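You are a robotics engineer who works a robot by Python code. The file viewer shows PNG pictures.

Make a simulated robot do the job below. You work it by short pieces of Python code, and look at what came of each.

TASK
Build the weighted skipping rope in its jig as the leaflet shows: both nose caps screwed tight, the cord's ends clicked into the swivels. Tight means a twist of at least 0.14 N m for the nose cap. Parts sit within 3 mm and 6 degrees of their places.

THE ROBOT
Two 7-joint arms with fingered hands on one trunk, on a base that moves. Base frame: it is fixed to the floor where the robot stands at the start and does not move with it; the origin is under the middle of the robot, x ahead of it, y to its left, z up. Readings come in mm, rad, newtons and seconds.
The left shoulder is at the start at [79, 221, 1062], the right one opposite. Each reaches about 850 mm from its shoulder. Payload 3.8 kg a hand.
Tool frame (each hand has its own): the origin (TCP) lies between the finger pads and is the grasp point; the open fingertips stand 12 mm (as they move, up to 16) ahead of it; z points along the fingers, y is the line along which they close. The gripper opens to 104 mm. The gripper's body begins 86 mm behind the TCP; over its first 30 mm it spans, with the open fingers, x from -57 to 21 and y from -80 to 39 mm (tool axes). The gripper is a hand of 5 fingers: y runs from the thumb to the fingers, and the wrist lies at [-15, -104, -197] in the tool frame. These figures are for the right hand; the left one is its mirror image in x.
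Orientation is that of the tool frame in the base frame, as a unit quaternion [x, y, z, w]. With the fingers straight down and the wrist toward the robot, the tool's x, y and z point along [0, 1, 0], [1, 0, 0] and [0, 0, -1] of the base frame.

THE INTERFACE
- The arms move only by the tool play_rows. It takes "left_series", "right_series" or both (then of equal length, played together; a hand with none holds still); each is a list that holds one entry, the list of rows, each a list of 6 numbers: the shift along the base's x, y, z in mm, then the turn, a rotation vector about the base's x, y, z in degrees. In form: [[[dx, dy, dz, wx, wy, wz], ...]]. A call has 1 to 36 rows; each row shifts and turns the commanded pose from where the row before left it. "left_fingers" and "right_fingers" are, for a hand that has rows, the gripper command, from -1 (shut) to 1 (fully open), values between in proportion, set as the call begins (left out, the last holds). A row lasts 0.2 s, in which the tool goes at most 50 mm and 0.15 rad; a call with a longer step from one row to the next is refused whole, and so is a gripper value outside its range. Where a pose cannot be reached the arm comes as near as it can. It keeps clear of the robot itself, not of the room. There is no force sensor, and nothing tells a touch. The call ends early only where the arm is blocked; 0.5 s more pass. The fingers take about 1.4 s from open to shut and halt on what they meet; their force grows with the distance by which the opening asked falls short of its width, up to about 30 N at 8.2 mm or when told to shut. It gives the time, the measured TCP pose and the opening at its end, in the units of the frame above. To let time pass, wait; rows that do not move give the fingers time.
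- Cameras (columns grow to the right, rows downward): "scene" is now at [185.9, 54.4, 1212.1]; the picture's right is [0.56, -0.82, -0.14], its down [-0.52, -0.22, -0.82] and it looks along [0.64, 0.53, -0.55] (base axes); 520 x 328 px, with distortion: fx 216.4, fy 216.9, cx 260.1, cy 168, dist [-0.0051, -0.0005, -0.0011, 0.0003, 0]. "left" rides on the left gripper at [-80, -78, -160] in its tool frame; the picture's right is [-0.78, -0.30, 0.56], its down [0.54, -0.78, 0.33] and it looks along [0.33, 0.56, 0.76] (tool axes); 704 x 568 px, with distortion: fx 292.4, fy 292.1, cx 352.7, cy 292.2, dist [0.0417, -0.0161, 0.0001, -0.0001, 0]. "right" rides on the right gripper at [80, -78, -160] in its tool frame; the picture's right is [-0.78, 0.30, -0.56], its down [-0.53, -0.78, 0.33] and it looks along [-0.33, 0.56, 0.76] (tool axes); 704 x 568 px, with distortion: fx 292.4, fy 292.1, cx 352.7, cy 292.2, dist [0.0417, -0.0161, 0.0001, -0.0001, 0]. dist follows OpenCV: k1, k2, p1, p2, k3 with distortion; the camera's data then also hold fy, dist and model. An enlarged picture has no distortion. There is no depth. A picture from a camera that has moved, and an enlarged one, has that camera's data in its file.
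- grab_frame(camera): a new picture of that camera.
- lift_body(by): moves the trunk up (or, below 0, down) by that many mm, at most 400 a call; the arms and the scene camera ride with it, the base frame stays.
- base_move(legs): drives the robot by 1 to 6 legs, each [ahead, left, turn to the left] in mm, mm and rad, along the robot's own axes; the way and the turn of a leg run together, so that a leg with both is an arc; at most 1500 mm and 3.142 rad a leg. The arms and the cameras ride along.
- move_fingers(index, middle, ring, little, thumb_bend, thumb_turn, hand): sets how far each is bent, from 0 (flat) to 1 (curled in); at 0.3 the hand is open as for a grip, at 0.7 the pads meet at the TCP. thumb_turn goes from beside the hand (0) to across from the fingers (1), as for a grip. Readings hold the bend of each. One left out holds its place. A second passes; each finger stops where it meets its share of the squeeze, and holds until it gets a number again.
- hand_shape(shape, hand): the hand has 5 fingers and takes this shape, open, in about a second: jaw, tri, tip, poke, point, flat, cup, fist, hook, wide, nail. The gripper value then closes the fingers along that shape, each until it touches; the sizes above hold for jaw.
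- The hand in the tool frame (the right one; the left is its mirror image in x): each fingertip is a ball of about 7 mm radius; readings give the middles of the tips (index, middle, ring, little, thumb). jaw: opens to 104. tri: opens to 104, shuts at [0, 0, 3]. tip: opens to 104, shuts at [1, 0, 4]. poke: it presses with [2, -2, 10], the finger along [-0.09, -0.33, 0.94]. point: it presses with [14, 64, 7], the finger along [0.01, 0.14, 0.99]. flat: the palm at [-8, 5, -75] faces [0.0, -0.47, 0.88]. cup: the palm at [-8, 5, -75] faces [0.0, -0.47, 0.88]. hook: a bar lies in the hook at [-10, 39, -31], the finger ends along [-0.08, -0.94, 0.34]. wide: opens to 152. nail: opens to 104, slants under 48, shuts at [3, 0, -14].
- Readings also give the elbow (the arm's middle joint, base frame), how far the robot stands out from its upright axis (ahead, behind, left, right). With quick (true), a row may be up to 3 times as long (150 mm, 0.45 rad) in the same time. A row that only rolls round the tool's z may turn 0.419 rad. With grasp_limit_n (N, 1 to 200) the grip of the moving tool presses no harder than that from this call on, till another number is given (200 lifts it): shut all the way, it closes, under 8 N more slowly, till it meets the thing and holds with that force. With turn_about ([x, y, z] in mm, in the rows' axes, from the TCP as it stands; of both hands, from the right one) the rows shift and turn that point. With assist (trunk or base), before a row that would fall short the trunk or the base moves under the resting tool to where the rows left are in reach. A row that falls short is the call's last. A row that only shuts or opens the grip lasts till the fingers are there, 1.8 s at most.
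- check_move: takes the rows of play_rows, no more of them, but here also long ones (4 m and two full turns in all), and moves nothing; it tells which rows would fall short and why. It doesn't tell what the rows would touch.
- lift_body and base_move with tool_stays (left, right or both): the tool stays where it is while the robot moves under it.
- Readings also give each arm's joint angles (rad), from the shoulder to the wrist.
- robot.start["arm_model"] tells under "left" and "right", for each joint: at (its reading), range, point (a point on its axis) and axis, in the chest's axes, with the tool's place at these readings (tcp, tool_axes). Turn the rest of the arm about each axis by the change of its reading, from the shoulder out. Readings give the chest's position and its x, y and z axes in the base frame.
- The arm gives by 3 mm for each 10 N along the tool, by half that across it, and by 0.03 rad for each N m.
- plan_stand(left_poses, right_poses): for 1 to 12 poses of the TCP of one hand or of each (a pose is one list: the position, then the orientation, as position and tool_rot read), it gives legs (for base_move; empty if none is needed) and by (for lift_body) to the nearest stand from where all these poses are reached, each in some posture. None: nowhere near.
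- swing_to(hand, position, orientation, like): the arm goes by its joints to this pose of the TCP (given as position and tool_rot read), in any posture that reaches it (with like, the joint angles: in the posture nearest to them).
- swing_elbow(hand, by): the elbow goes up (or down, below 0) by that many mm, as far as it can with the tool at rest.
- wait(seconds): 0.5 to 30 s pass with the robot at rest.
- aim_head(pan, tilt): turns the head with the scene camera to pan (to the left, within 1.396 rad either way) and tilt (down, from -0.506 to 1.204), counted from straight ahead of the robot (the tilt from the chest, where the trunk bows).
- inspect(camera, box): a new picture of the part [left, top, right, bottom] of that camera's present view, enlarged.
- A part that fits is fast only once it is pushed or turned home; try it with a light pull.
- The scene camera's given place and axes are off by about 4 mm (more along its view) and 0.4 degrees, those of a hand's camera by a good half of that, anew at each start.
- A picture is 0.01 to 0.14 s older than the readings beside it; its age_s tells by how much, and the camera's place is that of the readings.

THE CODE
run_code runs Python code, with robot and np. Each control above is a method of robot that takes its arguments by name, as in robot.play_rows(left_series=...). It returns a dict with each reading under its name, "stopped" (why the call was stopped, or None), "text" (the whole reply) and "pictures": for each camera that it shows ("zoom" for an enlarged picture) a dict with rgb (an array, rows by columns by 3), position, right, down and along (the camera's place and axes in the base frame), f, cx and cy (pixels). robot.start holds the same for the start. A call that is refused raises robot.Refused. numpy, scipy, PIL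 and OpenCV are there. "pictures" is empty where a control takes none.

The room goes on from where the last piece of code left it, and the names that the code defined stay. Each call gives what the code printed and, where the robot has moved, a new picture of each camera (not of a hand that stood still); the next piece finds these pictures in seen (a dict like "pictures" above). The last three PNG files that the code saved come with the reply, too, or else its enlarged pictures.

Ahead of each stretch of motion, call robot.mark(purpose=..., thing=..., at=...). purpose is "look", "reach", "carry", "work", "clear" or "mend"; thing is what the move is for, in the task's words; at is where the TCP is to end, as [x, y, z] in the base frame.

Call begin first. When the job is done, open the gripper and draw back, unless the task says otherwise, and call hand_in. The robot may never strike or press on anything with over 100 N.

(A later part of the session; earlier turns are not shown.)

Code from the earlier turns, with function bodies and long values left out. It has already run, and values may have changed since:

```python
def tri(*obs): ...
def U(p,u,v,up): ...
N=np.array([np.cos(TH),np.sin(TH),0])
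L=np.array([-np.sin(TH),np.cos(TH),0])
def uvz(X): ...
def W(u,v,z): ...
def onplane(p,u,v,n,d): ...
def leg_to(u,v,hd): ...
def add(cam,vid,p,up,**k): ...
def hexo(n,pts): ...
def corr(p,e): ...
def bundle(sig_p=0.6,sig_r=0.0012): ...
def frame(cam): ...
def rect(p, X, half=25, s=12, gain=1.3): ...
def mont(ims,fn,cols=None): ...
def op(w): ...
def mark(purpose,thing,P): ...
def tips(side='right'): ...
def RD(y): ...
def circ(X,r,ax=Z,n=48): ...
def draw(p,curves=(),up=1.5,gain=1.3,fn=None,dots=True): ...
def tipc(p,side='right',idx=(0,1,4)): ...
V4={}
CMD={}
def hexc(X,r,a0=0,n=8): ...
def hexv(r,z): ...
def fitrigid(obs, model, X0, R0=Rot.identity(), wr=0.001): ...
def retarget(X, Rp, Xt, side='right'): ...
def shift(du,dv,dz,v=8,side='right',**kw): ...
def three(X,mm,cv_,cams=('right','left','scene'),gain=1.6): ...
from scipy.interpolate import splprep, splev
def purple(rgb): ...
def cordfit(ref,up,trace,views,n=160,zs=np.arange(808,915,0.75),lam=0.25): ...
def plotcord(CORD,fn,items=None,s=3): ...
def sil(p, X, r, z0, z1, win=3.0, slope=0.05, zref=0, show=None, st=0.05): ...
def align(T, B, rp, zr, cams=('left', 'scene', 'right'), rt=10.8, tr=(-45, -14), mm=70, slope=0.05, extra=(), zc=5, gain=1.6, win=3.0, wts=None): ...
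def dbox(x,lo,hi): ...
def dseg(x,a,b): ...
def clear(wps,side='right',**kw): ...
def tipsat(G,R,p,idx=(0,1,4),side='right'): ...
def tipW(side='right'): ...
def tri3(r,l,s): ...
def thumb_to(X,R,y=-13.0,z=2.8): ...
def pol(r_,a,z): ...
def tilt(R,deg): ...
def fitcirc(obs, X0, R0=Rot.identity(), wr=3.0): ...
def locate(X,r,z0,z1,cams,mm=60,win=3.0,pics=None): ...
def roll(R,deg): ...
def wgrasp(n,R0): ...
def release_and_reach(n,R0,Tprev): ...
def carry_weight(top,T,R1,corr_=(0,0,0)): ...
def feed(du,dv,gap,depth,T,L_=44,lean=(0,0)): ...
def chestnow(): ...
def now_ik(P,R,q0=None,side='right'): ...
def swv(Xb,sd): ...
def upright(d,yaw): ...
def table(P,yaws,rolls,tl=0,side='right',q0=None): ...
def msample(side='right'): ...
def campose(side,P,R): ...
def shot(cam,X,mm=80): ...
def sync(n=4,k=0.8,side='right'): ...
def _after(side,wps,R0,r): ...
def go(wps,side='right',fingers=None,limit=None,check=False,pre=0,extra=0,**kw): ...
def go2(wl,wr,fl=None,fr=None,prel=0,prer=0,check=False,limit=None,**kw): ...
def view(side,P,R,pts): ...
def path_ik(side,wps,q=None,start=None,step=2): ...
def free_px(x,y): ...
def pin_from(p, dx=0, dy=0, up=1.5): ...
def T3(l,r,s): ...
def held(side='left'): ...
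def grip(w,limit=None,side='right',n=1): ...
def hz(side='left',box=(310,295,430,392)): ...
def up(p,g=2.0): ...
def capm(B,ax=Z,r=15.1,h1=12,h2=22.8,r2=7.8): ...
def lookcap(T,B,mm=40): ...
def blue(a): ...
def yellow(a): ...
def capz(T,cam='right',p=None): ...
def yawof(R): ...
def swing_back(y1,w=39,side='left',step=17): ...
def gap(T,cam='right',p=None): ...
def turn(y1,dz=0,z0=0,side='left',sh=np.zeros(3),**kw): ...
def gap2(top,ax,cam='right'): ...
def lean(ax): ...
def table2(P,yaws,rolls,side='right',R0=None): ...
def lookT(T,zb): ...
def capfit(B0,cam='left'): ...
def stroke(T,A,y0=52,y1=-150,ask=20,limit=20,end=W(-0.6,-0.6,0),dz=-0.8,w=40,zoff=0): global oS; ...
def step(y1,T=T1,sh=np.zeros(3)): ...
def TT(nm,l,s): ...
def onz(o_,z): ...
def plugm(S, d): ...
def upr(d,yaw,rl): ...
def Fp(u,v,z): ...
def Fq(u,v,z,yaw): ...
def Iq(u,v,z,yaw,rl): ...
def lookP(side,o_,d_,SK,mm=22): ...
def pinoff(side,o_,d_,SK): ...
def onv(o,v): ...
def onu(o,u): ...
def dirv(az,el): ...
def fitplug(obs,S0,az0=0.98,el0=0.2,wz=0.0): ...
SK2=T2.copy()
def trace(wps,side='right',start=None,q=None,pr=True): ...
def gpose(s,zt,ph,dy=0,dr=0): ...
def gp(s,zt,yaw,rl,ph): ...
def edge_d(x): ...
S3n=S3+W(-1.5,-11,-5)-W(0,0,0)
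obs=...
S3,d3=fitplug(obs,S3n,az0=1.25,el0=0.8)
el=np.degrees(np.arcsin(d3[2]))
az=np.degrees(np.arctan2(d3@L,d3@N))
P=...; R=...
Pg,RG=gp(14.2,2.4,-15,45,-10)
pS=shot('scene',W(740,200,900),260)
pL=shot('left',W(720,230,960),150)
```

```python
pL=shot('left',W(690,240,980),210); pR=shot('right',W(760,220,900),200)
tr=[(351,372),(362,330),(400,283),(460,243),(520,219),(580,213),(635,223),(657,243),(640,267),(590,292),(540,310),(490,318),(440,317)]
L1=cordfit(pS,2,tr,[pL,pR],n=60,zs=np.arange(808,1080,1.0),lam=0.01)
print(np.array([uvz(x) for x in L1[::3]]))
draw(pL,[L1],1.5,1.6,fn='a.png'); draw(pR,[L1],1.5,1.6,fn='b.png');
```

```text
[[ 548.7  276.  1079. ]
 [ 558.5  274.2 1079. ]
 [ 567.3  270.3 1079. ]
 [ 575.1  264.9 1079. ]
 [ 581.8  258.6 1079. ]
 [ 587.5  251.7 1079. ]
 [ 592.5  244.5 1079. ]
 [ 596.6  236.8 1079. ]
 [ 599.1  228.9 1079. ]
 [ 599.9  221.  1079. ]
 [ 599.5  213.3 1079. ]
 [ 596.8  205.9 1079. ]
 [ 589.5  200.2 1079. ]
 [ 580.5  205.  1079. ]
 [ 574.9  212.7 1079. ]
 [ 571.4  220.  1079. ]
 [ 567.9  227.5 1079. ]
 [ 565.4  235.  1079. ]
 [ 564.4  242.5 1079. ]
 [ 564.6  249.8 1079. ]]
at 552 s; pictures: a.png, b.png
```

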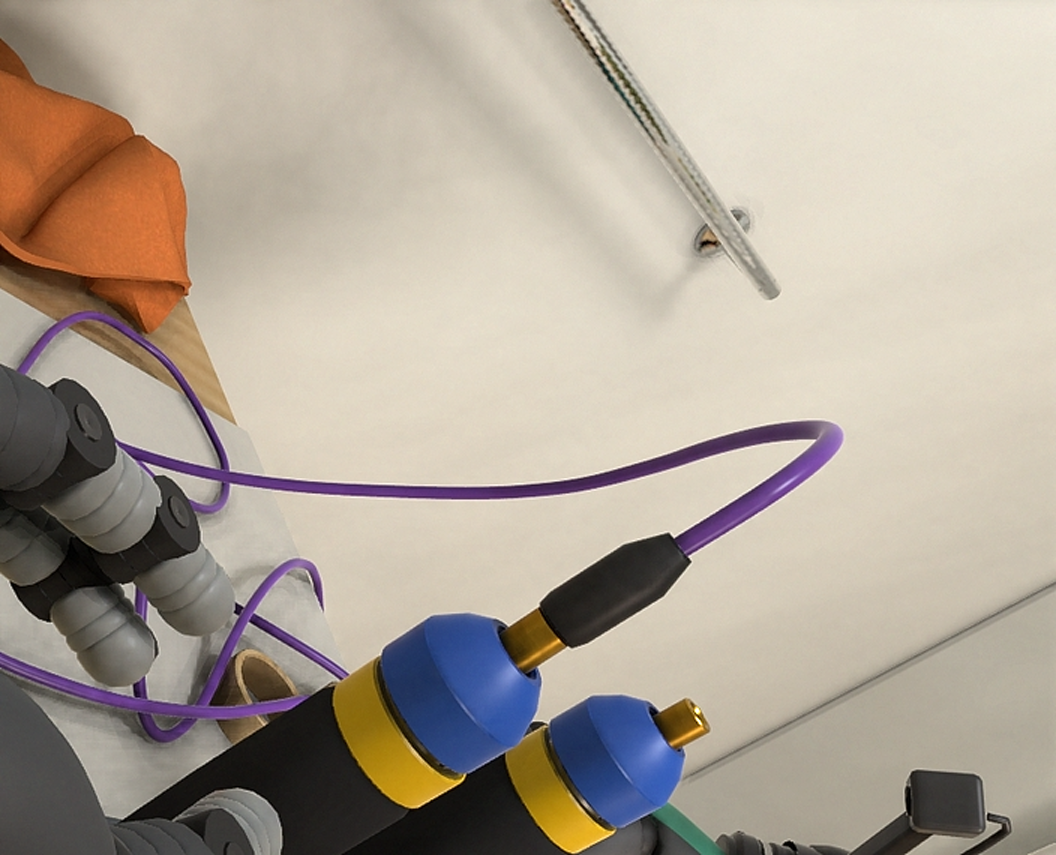

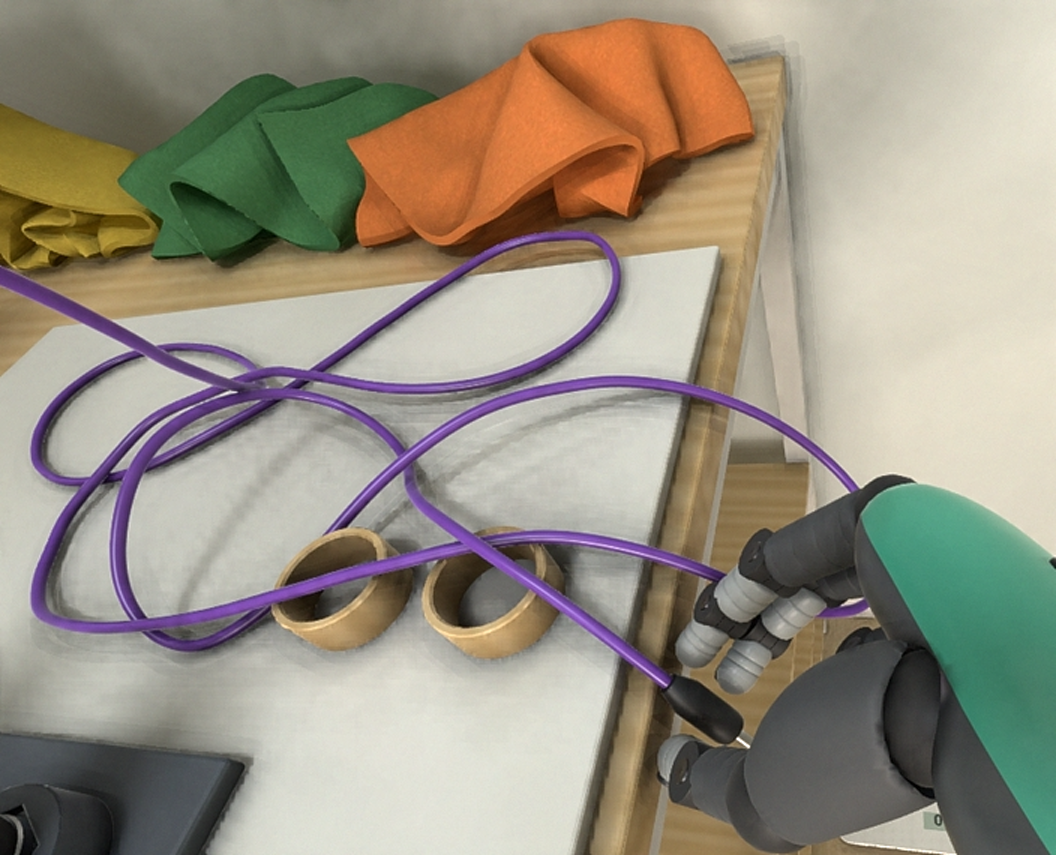

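```python
L1=cordfit(pS,2,tr,[pL],n=60,zs=np.arange(815,1045,1.0),lam=0.003)
trL=np.array([(690,545),(760,500),(810,467),(833,438),(810,429),(740,440),(650,465),(560,486),(450,492),(320,486),(225,476),(130,452)],float)
tck,_=splprep(trL.T,s=0,k=3); qL=np.array(splev(np.linspace(0,1,200),tck)).T
tck,_=splprep(np.array(tr,float).T,s=0,k=3); qS=np.array(splev(np.linspace(0,1,40),tck)).T
C=np.array([[tri(U(pS,*a,2),U(pL,*b,1.5))[1][0] for b in qL] for a in qS])
acc=C[0].copy(); bk=[]
for i in range(1,len(qS)):
    m=np.minimum.accumulate(acc); k=np.array([int(np.argmin(acc[:j+1])) for j in range(len(acc))]); bk.append(k); acc=m+np.minimum(C[i],4)
k=[int(acc.argmin())]
for b in bk[::-1]: k.append(int(b[k[-1]]))
k=k[::-1]; L1=np.array([tri(U(pS,*a,2),U(pL,*qL[j],1.5))[0] for a,j in zip(qS,k)])
for x,i in zip(L1[::2],range(0,40,2)): print(uvz(x),C[i,k[i]])
```

```text
[627.1 273.5 997.7] 0.7
[ 629.3  271.3 1007.8] 0.0
[ 631.2  266.7 1017.2] 0.1
[ 634.5  260.2 1023.2] 0.1
[ 638.6  252.8 1027.2] 0.0
[ 643.5  244.7 1029.2] 0.1
[ 649.   235.9 1029.6] 0.0
[ 662.2  225.1 1022.3] 0.0
[ 668.6  214.6 1019.5] 0.1
[ 676.4  203.  1013.7] 0.1
[ 685.7  190.6 1005. ] 0.1
[698.5 176.2 990.4] 0.1
[718.2 159.7 963.4] 0.1
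[746.1 155.9 925.3] 0.0
[768.7 159.9 895.9] 0.0
[778.4 168.9 880.7] 0.0
[780.3 181.  873.2] 0.3
[769.7 196.3 879.2] 0.1
[796.7 205.2 851. ] 0.0
[797.8 219.5 849.3] 0.9
at 552 s; pictures: none, as the robot has not moved
```

```python
oQ=np.array([-14.3,-0.6,2.8]); dQ=np.array([1.,0.05,0]); dQ/=np.linalg.norm(dQ)
RF=upr(dQ,-10,90); HV=SK2+[0,0,9+7]-RF.apply(oQ); print(uvz(HV))
def carry(y=-11,ym=None):
    ym=y if ym is None else ym
    return [(W(692,2,825),tilt(roll(RD(-13),40),-6),25),(W(660,35,900),roll(RD(ym),45)),(W(622,90,980),roll(RD(y),68)),(W(598,148,1018),roll(RD(-10),87)),(HV+W(-5,-10,8)-W(0,0,0),RF,30),(HV,None,15)]
for ym in (-14,-11,-8,-5):
    print(ym); trace(carry(-11,ym),pr=(ym==-11)); go(carry(-11,ym),check=True)
clear(carry())
```

```text
[623.7 193.3 997.1]
-14
min margin 0.13 max step 0.53 [ 0.43  1.28 -1.04  2.17 -1.82 -0.41 -1.98]
14 rows: every row is in reach
-11
[698.1   9.1 798. ] [ 0.18  0.96 -0.39  1.56 -1.55  0.61 -2.87] 0.13
[692.8   6.  818.4] [ 0.21  1.12 -0.51  1.67 -1.56  0.5  -2.75] 0.26
[682.1  12.6 848. ] [ 0.25  1.28 -0.61  1.81 -1.59  0.37 -2.58] 0.42
[668.1  26.9 880.9] [ 0.28  1.43 -0.69  1.95 -1.67  0.24 -2.38] 0.56
[655.2  42.4 909.9] [ 0.29  1.53 -0.73  2.05 -1.67  0.13 -2.28] 0.46
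[643.8  58.5 934.2] [ 1.23  1.58 -1.69  2.11 -0.78  0.04 -3.  ] -0.08
[632.6  74.8 957.7] [ 2.29  1.73 -2.57  2.18 -0.81  0.11 -3.  ] -0.25
[622.   92.2 978.9] [ 2.38  1.87 -2.57  2.25 -0.82  0.15 -3.  ] -0.34
[612.9 112.  994.4] [ 2.45  2.   -2.57  2.3  -0.84  0.19 -3.  ] -0.45
[ 604.9  132.8 1007.5] [ 2.5   2.14 -2.57  2.35 -0.87  0.23 -3.  ] -0.54
[ 604.4  154.8 1013.1] [ 2.55  2.26 -2.57  2.39 -0.93  0.24 -3.  ] -0.67
[ 614.8  176.8 1006.8] [ 2.61  2.35 -2.57  2.4  -1.03  0.23 -3.  ] -0.84
[622.  190.  999.5] [ 2.63  2.39 -2.57  2.41 -1.08  0.22 -3.  ] -0.94
[623.7 193.3 997.1] [ 2.63  2.39 -2.57  2.42 -1.09  0.21 -3.  ] -0.96
min margin -0.96 max step 1.06 [ 2.63  2.39 -2.57  2.42 -1.09  0.21 -3.  ]
14 rows: every row is in reach
-8
min margin 0.13 max step 0.32 [-0.28  0.34  0.01  2.17 -1.5   0.6  -2.85]
14 rows: every row is in reach
-5
min margin 0.13 max step 0.26 [-0.28  0.34  0.01  2.17 -1.5   0.6  -2.85]
14 rows: every row is in reach
clearance {'shelf': 236, 'tray': 257, 'leaflet': 365, 'handles': 12, 'other': 163, 'mat': -34}
at 552 s; pictures: scene
```

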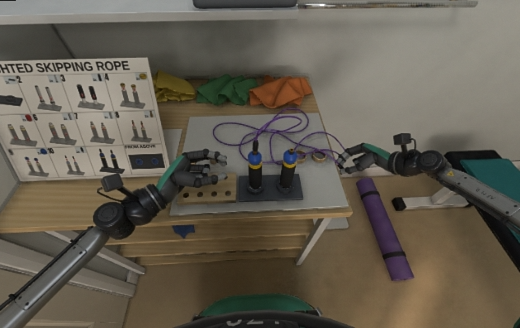

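```python
P1=Pg+RG.apply([1.3,-0.2,0.2])
mark('reach','second cord end',P1)
go([(P1,None,10)],fingers=op(5),limit=8,extra=3); tips('right')
def inhand(o,d,side='right',fn='a.png'):
    P,R=CMD[side]; p=shot(side,P+R.apply(o+d*12),25); V4[side]=p; draw(p,plugm(P+R.apply(o),R.apply(d)),1.5,2.2,fn=fn)
inhand(oQ,dQ)
p=shot('scene',P1,25); V4['scene']=p; draw(p,plugm(P1+RG.apply(oQ),RG.apply(dQ)),2,2.0,fn='b.png');
```

```text
right t 553.7 uvz [699.    9.5 792.5] yaw -8.2 zaxis [ 0.016  0.715 -0.699] open 9.4 q [ 0.28  1.04 -0.57  1.54 -1.4   0.52 -2.92]
  read-cmd [-0.7 -2.3  0.3] [-0.2  -0.01 -0.29]
tri 9.4 [[8.4, 13.9, 3.7], [-9.0, 12.3, 4.0], [-26.2, -4.8, -65.3], [-37.8, -5.9, -70.6], [0.3, -9.3, 3.0]] [0.65, 0.66, 1.0, 1.0, 0.67, 1.0]
at 554 s; pictures: scene, right, a.png, b.png
```

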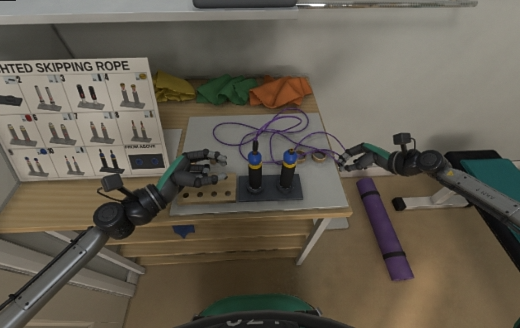

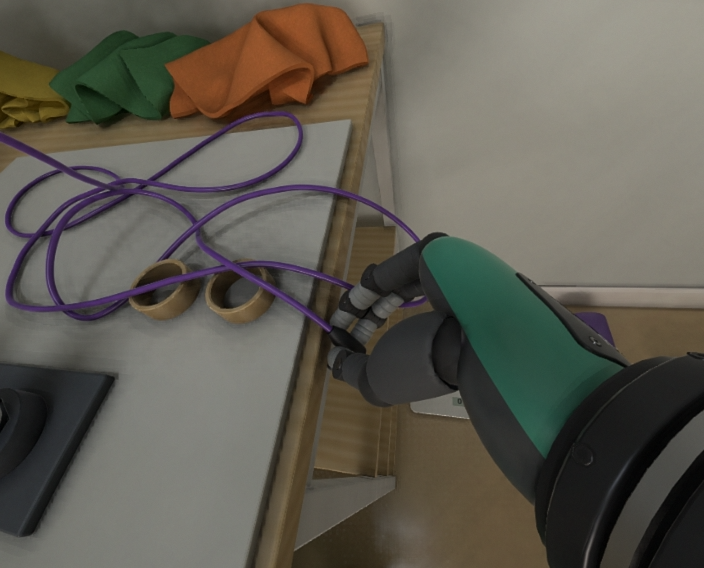

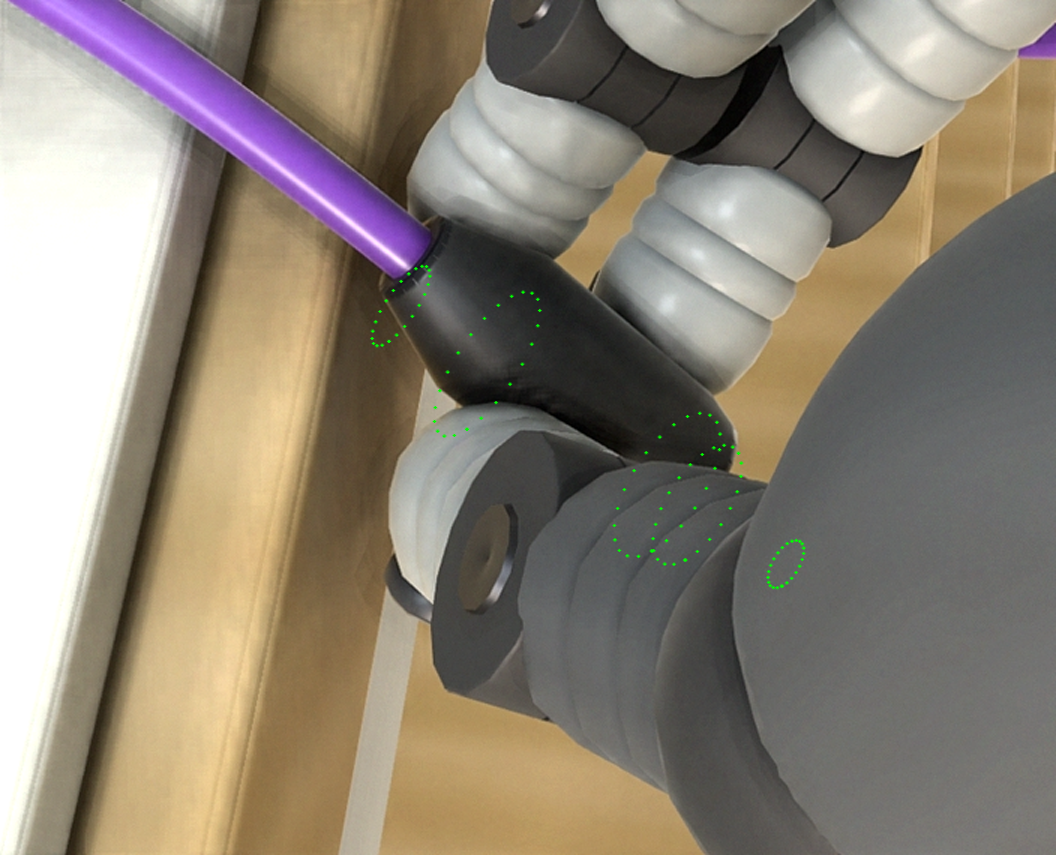

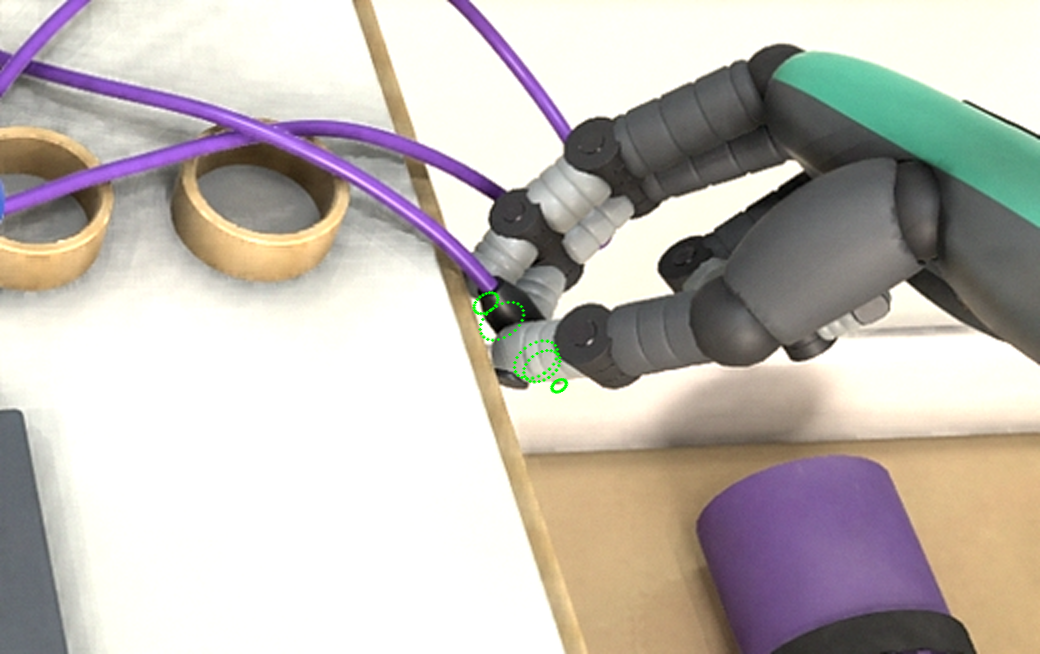

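```python
P2=P1+RG.apply([0.9,0.4,-2.6])
mark('mend','second cord end, grip depth',P2)
go([(P2,None,10)],fingers=op(19),limit=8,pre=2); tips('right')
inhand(oQ,dQ)
p=shot('scene',P1,25); V4['scene']=p; draw(p,plugm(S3,d3)+[(circ(t,7,(t-p['position'])/np.linalg.norm(t-p['position']),30),1) for t in tipW('right')[[0,1,4]]],2,2.0,fn='b.png');
```

```text
right t 555.4 uvz [700.5   9.9 793.2] yaw -8.1 zaxis [ 0.013  0.718 -0.696] open 21.8 q [ 0.28  1.04 -0.57  1.54 -1.4   0.52 -2.92]
  read-cmd [ 0.3 -0.7 -1.4] [-0.01  0.12 -0.16]
tri 21.8 [[9.1, 16.9, 3.1], [-8.3, 17.3, 3.4], [-24.7, -7.5, -56.2], [-37.2, -7.7, -61.3], [0.1, -17.5, 3.6]] [0.62, 0.63, 0.95, 0.96, 0.62, 1.0]
at 555 s; pictures: scene, right, a.png, b.png
```

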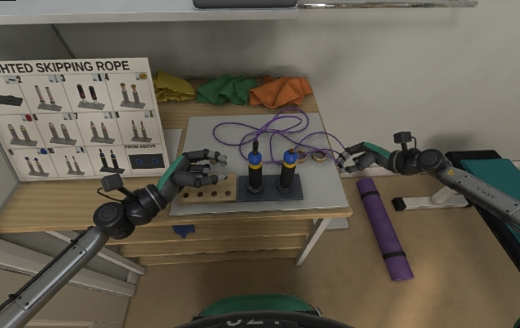

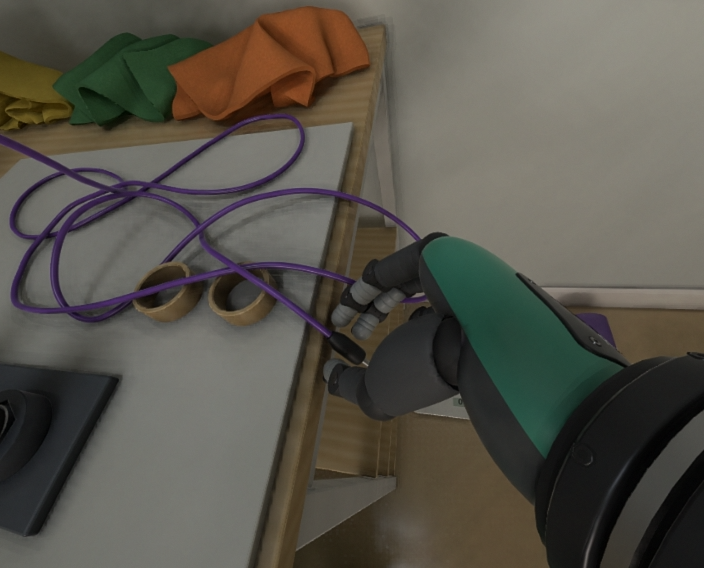

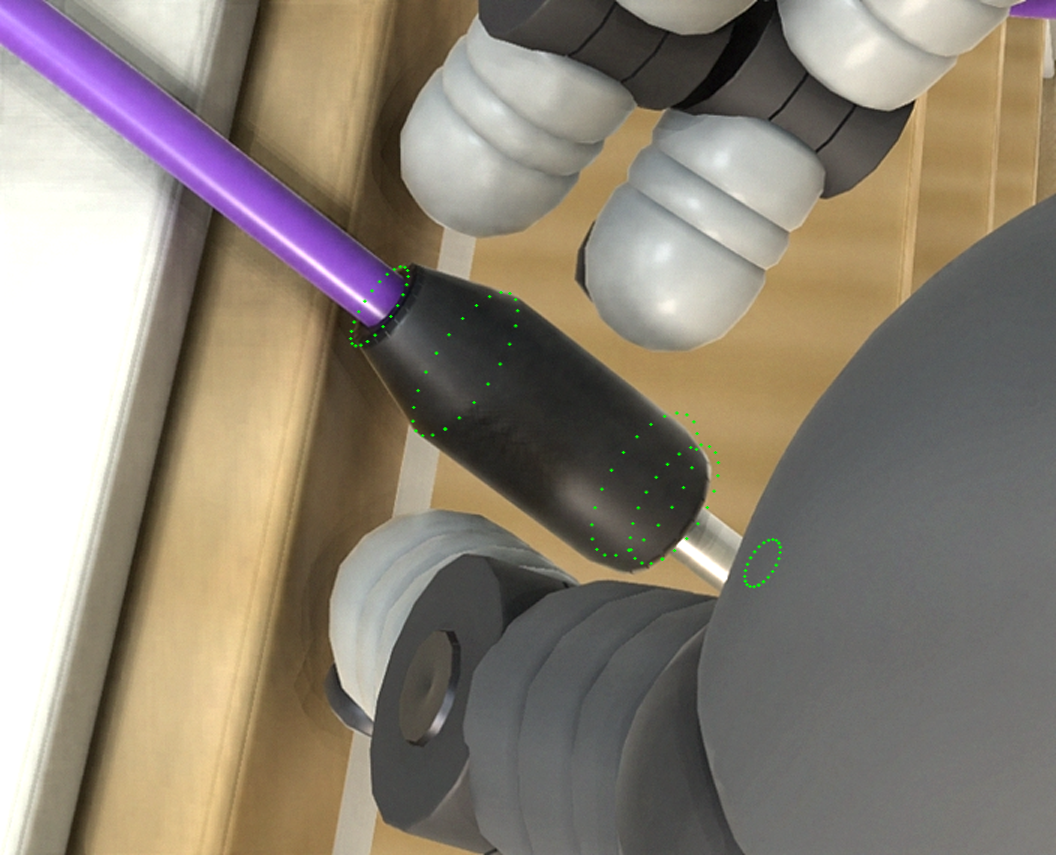

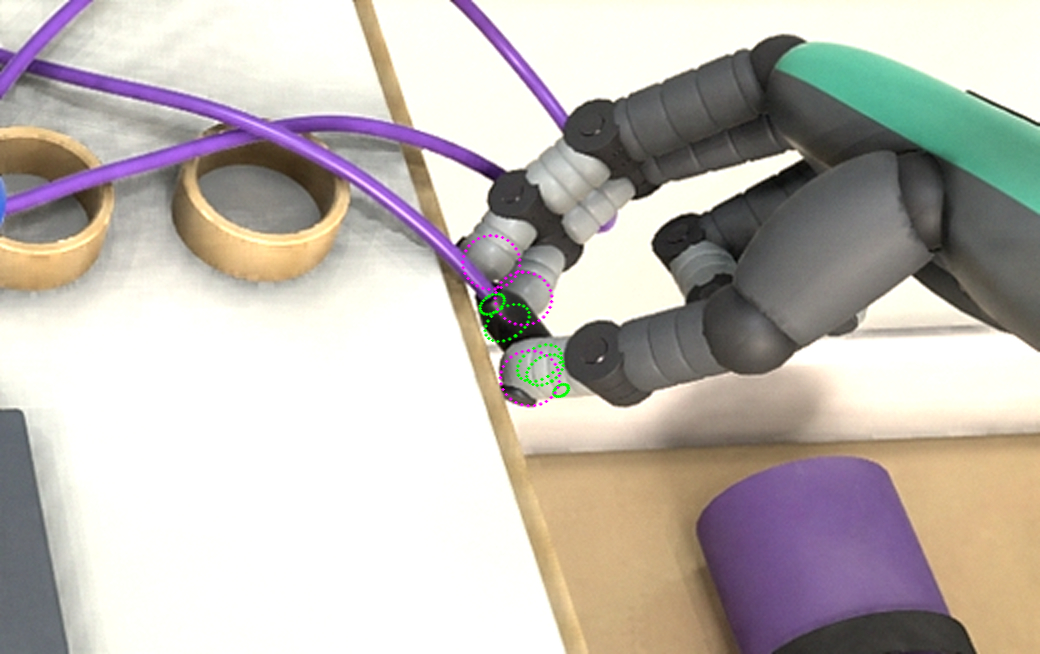

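```python
P3=P2+RG.apply([-0.3,0,-0.9])
go([(P3,None,10)],fingers=op(5),limit=8,extra=3); tips('right')
inhand(oQ,dQ)
```

```text
right t 557.5 uvz [699.8   9.3 794.6] yaw -8.0 zaxis [ 0.014  0.716 -0.698] open 9.1 q [ 0.28  1.04 -0.57  1.53 -1.4   0.53 -2.92]
  read-cmd [-0.2 -0.4 -0.4] [-0.11  0.01 -0.12]
tri 9.1 [[9.0, 9.7, 4.5], [-9.0, 10.9, 3.2], [-24.5, -5.3, -63.9], [-37.2, -5.5, -69.4], [0.0, -11.9, 2.1]] [0.68, 0.68, 1.0, 1.0, 0.66, 1.0]
at 558 s; pictures: scene, right, a.png
```

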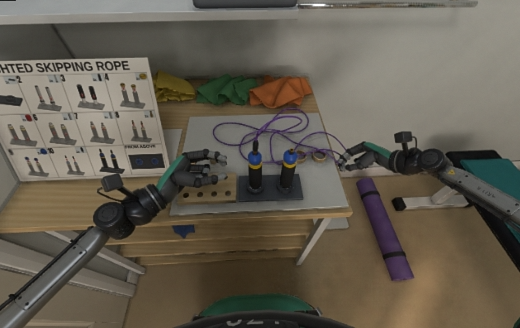

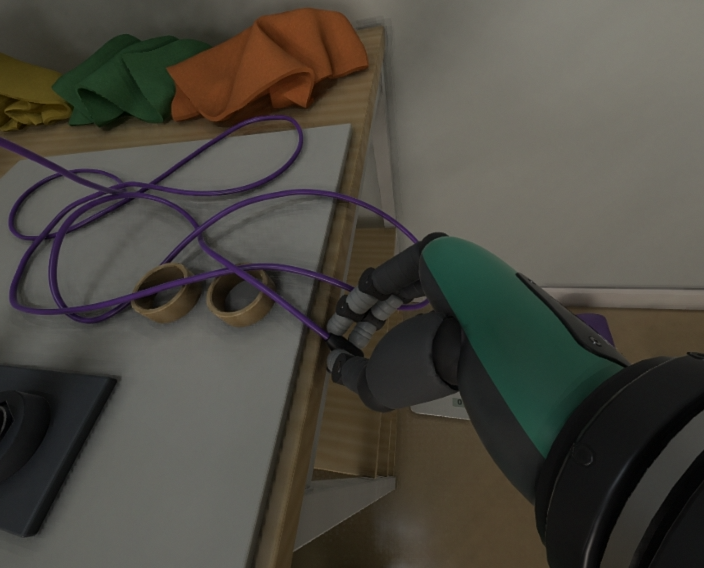

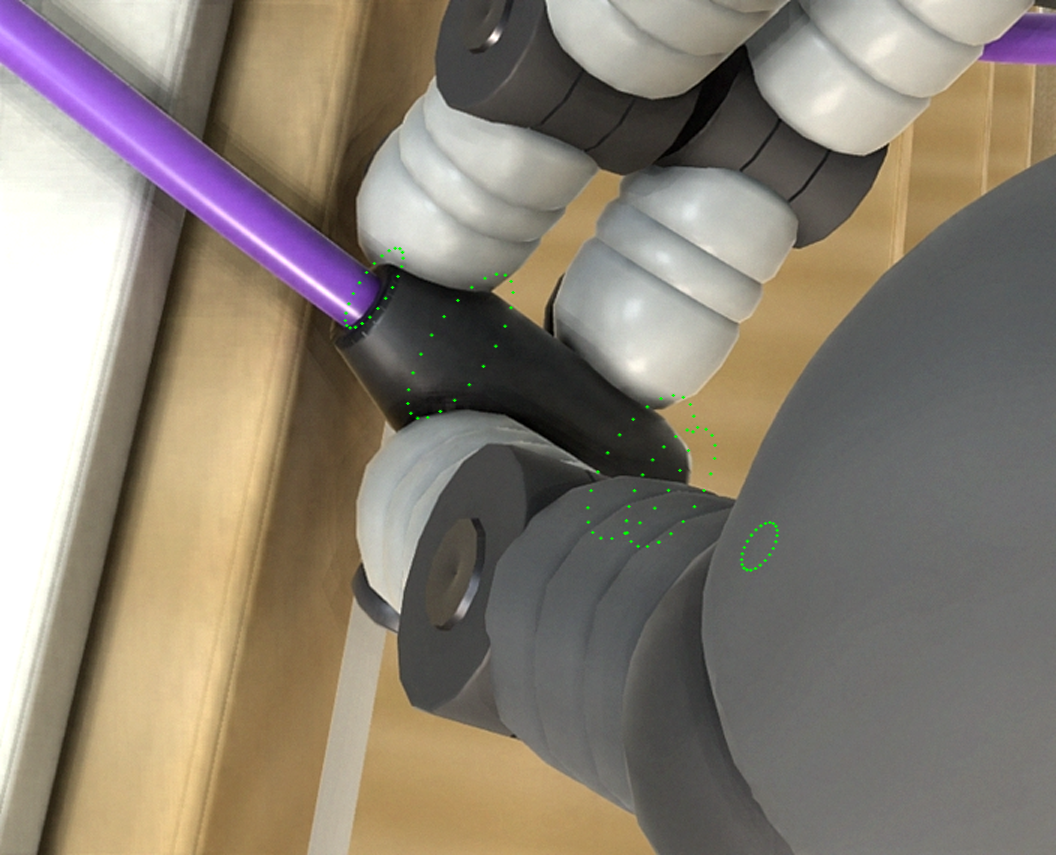

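```python
P,R=CMD['right']
p=shot('scene',P,10); V4['scene']=p
def ball(p,t,r): return circ(t,r,(t-p['position'])/np.linalg.norm(t-p['position']),40)
im=draw(p,[],4,2.6); im2=draw(p,plugm(P+R.apply(oQ),R.apply(dQ))+[(ball(p,t,7),1) for t in tipW('right')[[0,1,4]]]+[(np.array([P+R.apply([0,0,k]) for k in range(0,21,2)]),2)],4,2.6)
h,w=im.shape[:2]; sl=np.s_[h//2-350:h//2+350,w//2-350:w//2+350]
mont([im[sl],im2[sl]],'a.png'); print(h,w)
```

```text
1308 2080
at 558 s; pictures: a.png
```

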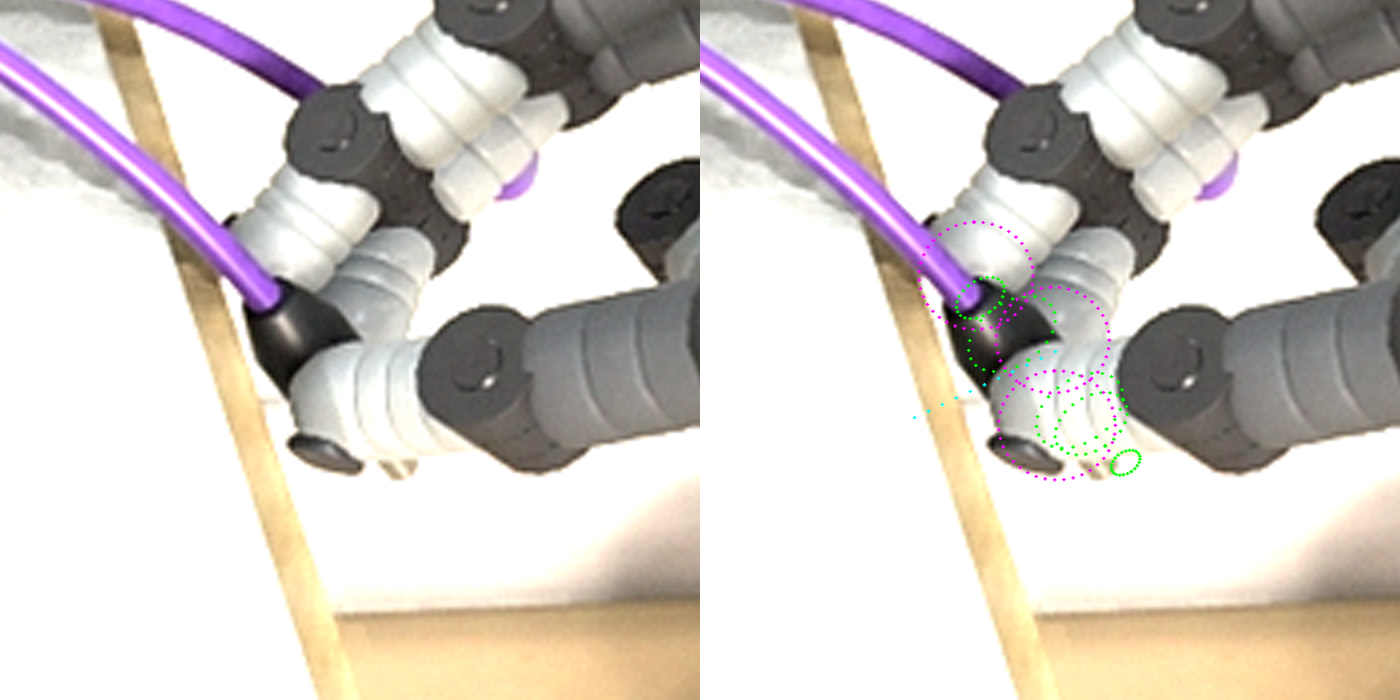

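```python
P4=P3+RG.apply([0.2,0,1.8])
mark('mend','second cord end, grip depth',P4)
go([(P4,None,10)],fingers=op(17),limit=8,pre=1); tips('right')
inhand(oQ,dQ)
def scz(fn='b.png',o=None,d=None):
    P,R=CMD['right']; p=shot('scene',P,10); V4['scene']=p; o=oQ if o is None else o; d=dQ if d is None else d
    im=draw(p,[],4,2.3); im2=draw(p,plugm(P+R.apply(o),R.apply(d))+[(ball(p,t,7),1) for t in tipW('right')[[0,1,4]]]+[(np.array([P+R.apply([0,0,k]) for k in range(0,21,2)]),2)],4,2.3)
    h,w=im.shape[:2]; sl=np.s_[h//2-350:h//2+350,w//2-350:w//2+350]; mont([im[sl],im2[sl]],fn)
scz()
```

```text
right t 558.9 uvz [701.5  11.3 795.4] yaw -8.0 zaxis [ 0.012  0.716 -0.698] open 17.0 q [ 0.28  1.04 -0.57  1.54 -1.4   0.52 -2.92]
  read-cmd [1.4 0.2 1.5] [-0.19  0.08 -0.08]
tri 17.0 [[7.7, 15.8, 4.1], [-9.2, 15.9, 4.3], [-25.0, -7.1, -55.3], [-37.3, -7.9, -62.3], [0.3, -16.8, 2.6]] [0.63, 0.63, 0.95, 0.96, 0.64, 1.0]
at 559 s; pictures: scene, right, a.png, b.png
```

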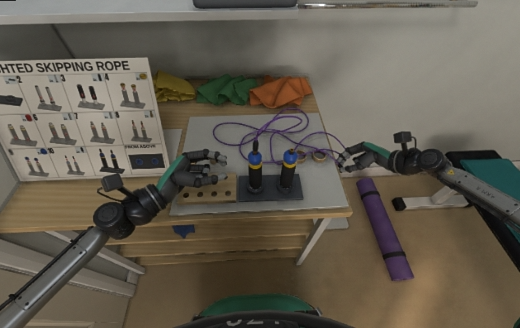

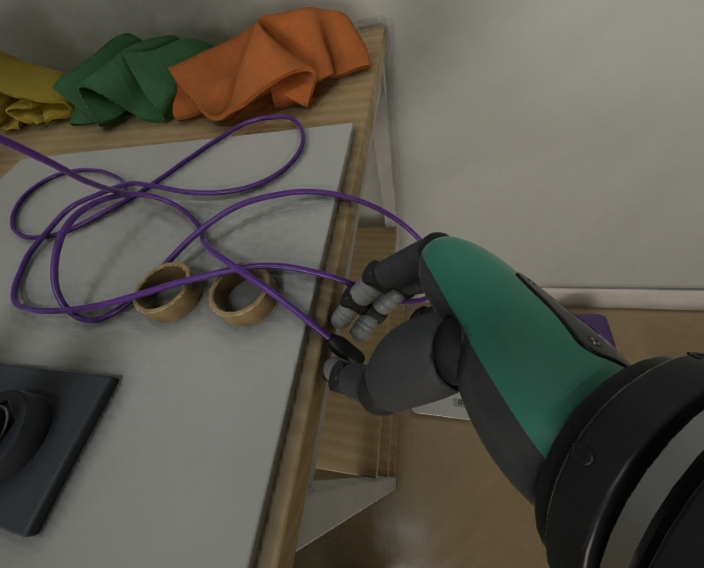

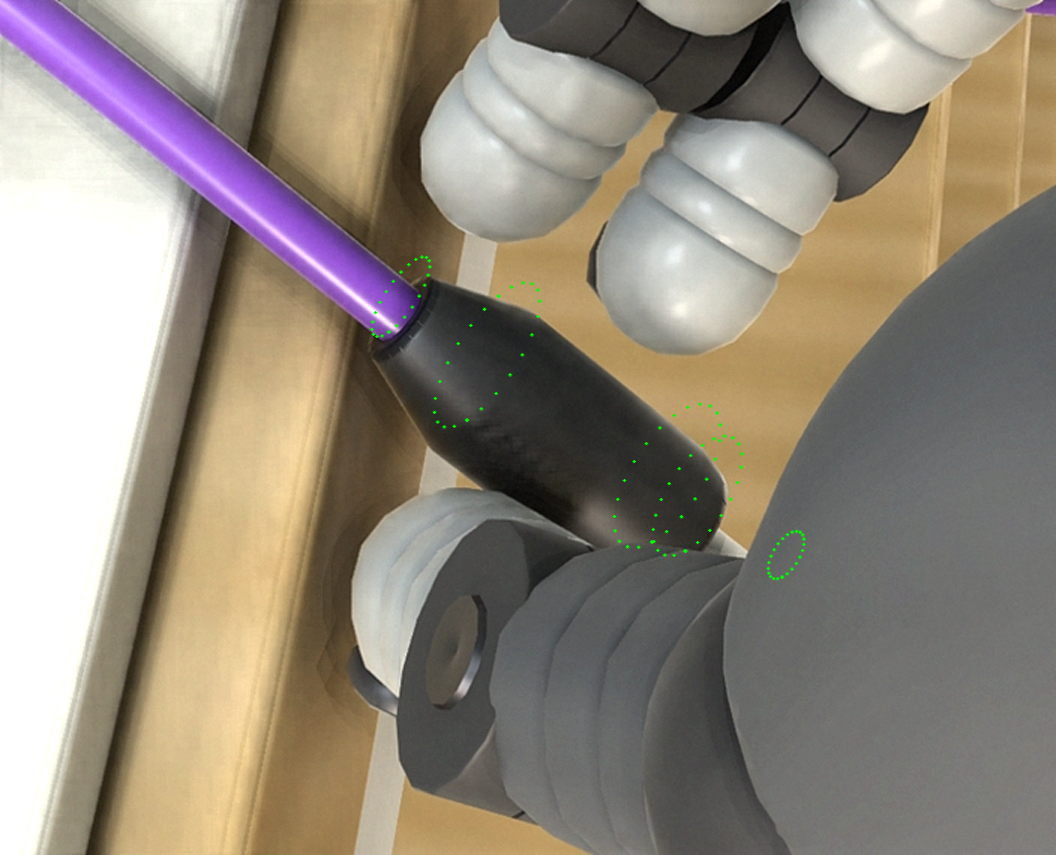

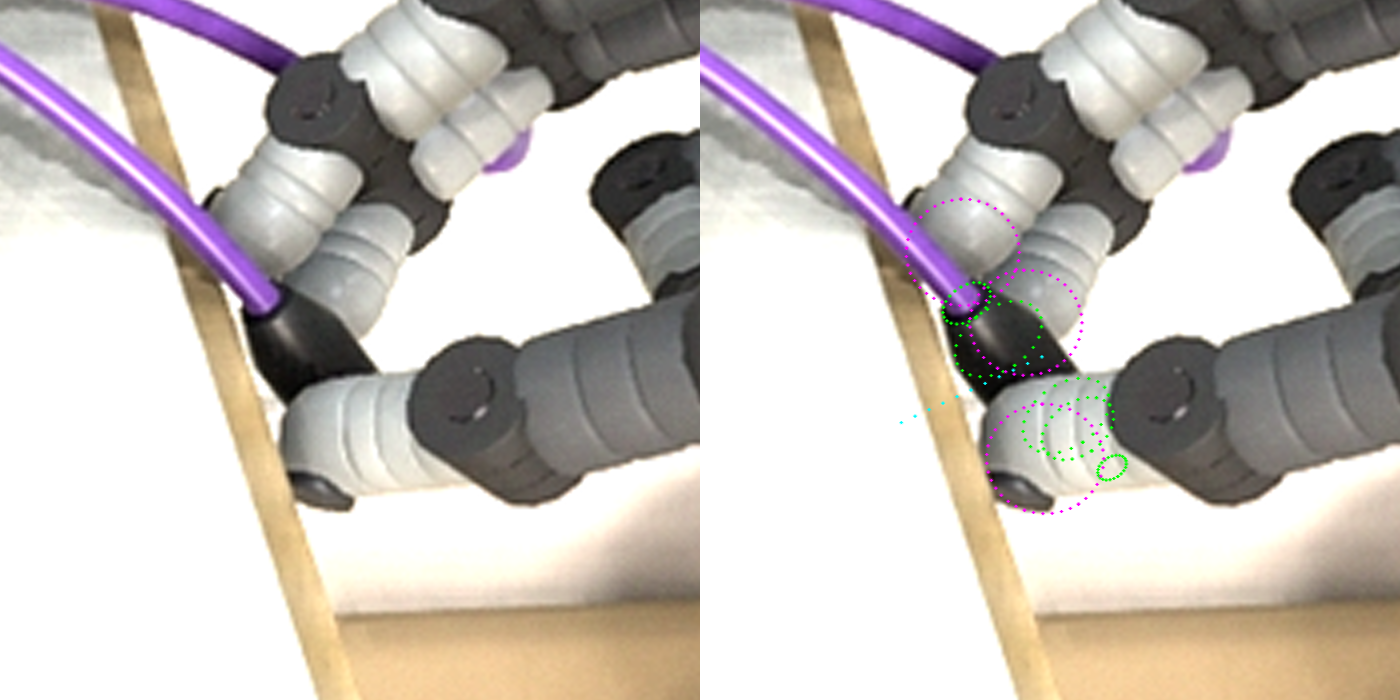

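```python
RG2=roll(RG,4.5); P5=P4+RG.apply([-1.2,-0.8,1.2])
go([(P5,RG2,10)]); tips('right')
inhand(oQ,dQ); scz()
```

```text
right t 559.9 uvz [699.2  10.3 792.1] yaw -8.3 zaxis [ 0.032  0.771 -0.636] open 15.3 q [ 0.15  0.88 -0.32  1.49 -1.42  0.65 -3.01]
  read-cmd [ 0.1 -1.  -0.2] [ 0.17  0.09 -0.45]
tri 15.3 [[9.5, 16.8, 5.1], [-9.2, 15.9, 4.3], [-25.0, -7.1, -55.3], [-37.3, -7.9, -62.3], [0.3, -16.8, 2.6]] [0.62, 0.63, 0.95, 0.96, 0.64, 1.0]
at 560 s; pictures: scene, right, a.png, b.png
```

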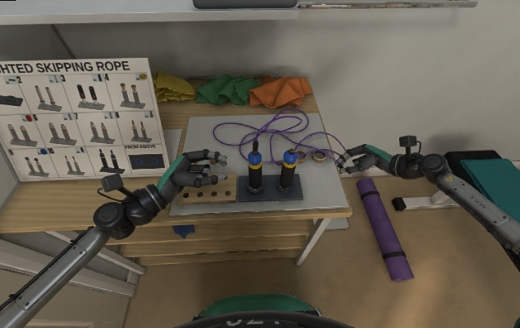

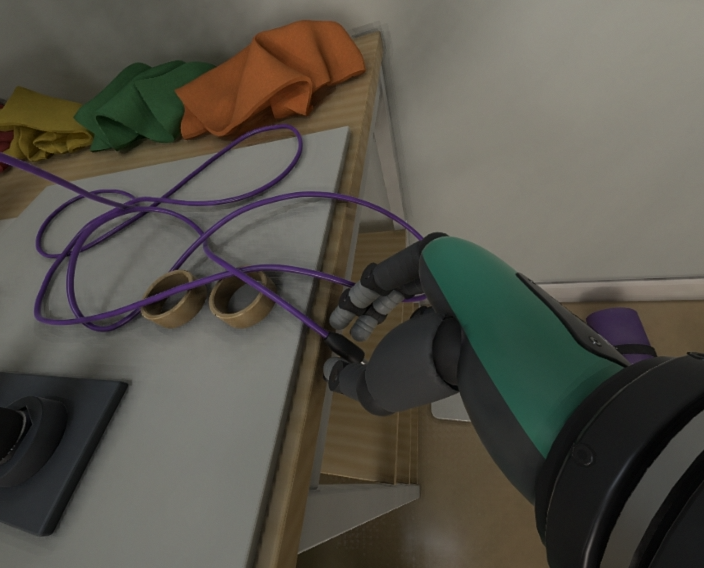

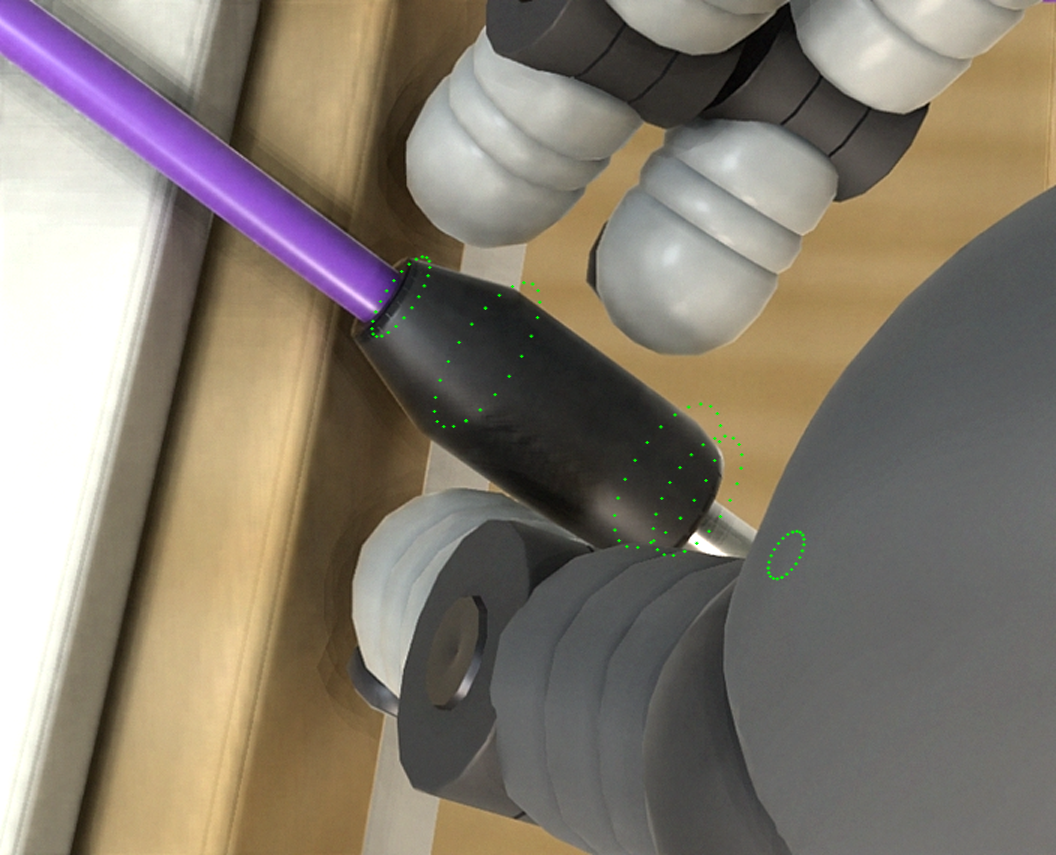

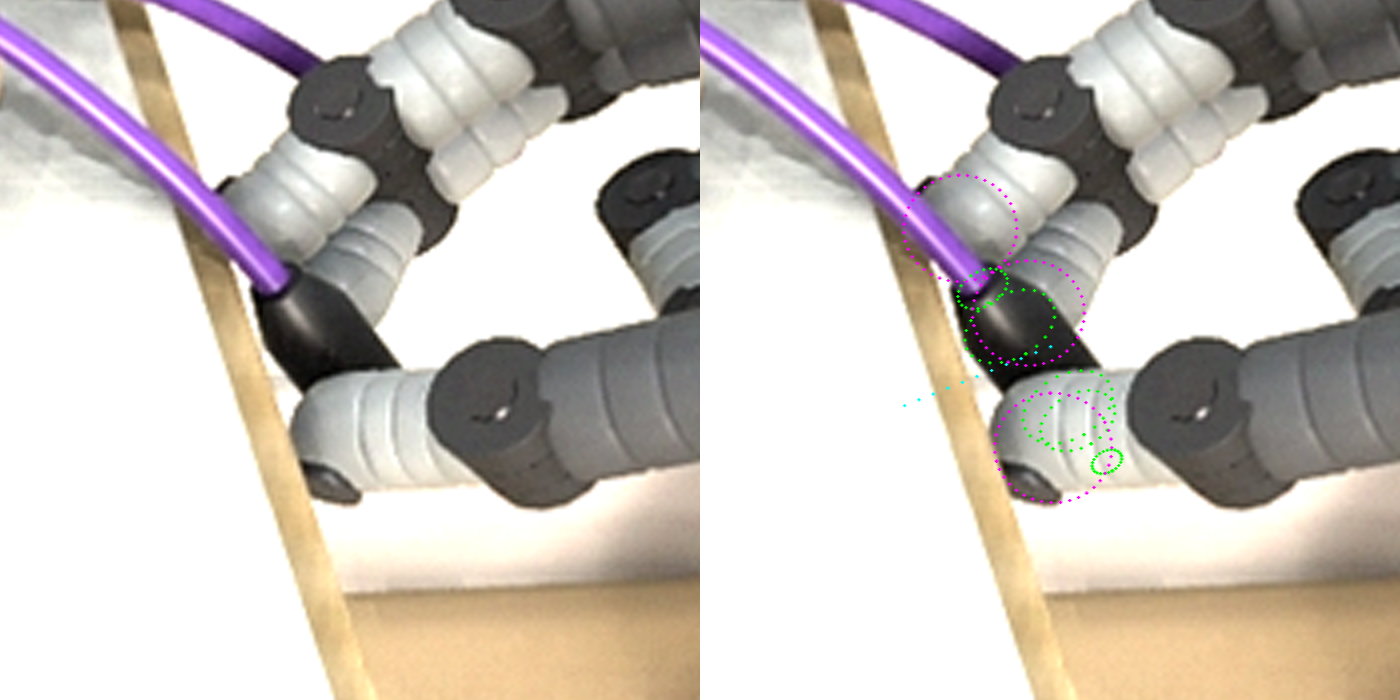

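```python
grip(5,8,n=4)
inhand(oQ,dQ); scz()
```

```text
right t 561.6 uvz [699.9  10.1 791.3] yaw -8.4 zaxis [ 0.034  0.771 -0.635] open 6.0 q [ 0.15  0.88 -0.32  1.48 -1.42  0.65 -3.01]
tri 6.0 [[8.4, 12.3, 4.5], [-8.2, 11.0, 4.7], [-23.7, -6.1, -64.6], [-36.2, -5.8, -69.7], [-0.4, -10.9, 2.8]] [0.65, 0.67, 1.0, 1.0, 0.68, 1.0]
at 562 s; pictures: scene, right, a.png, b.png
```

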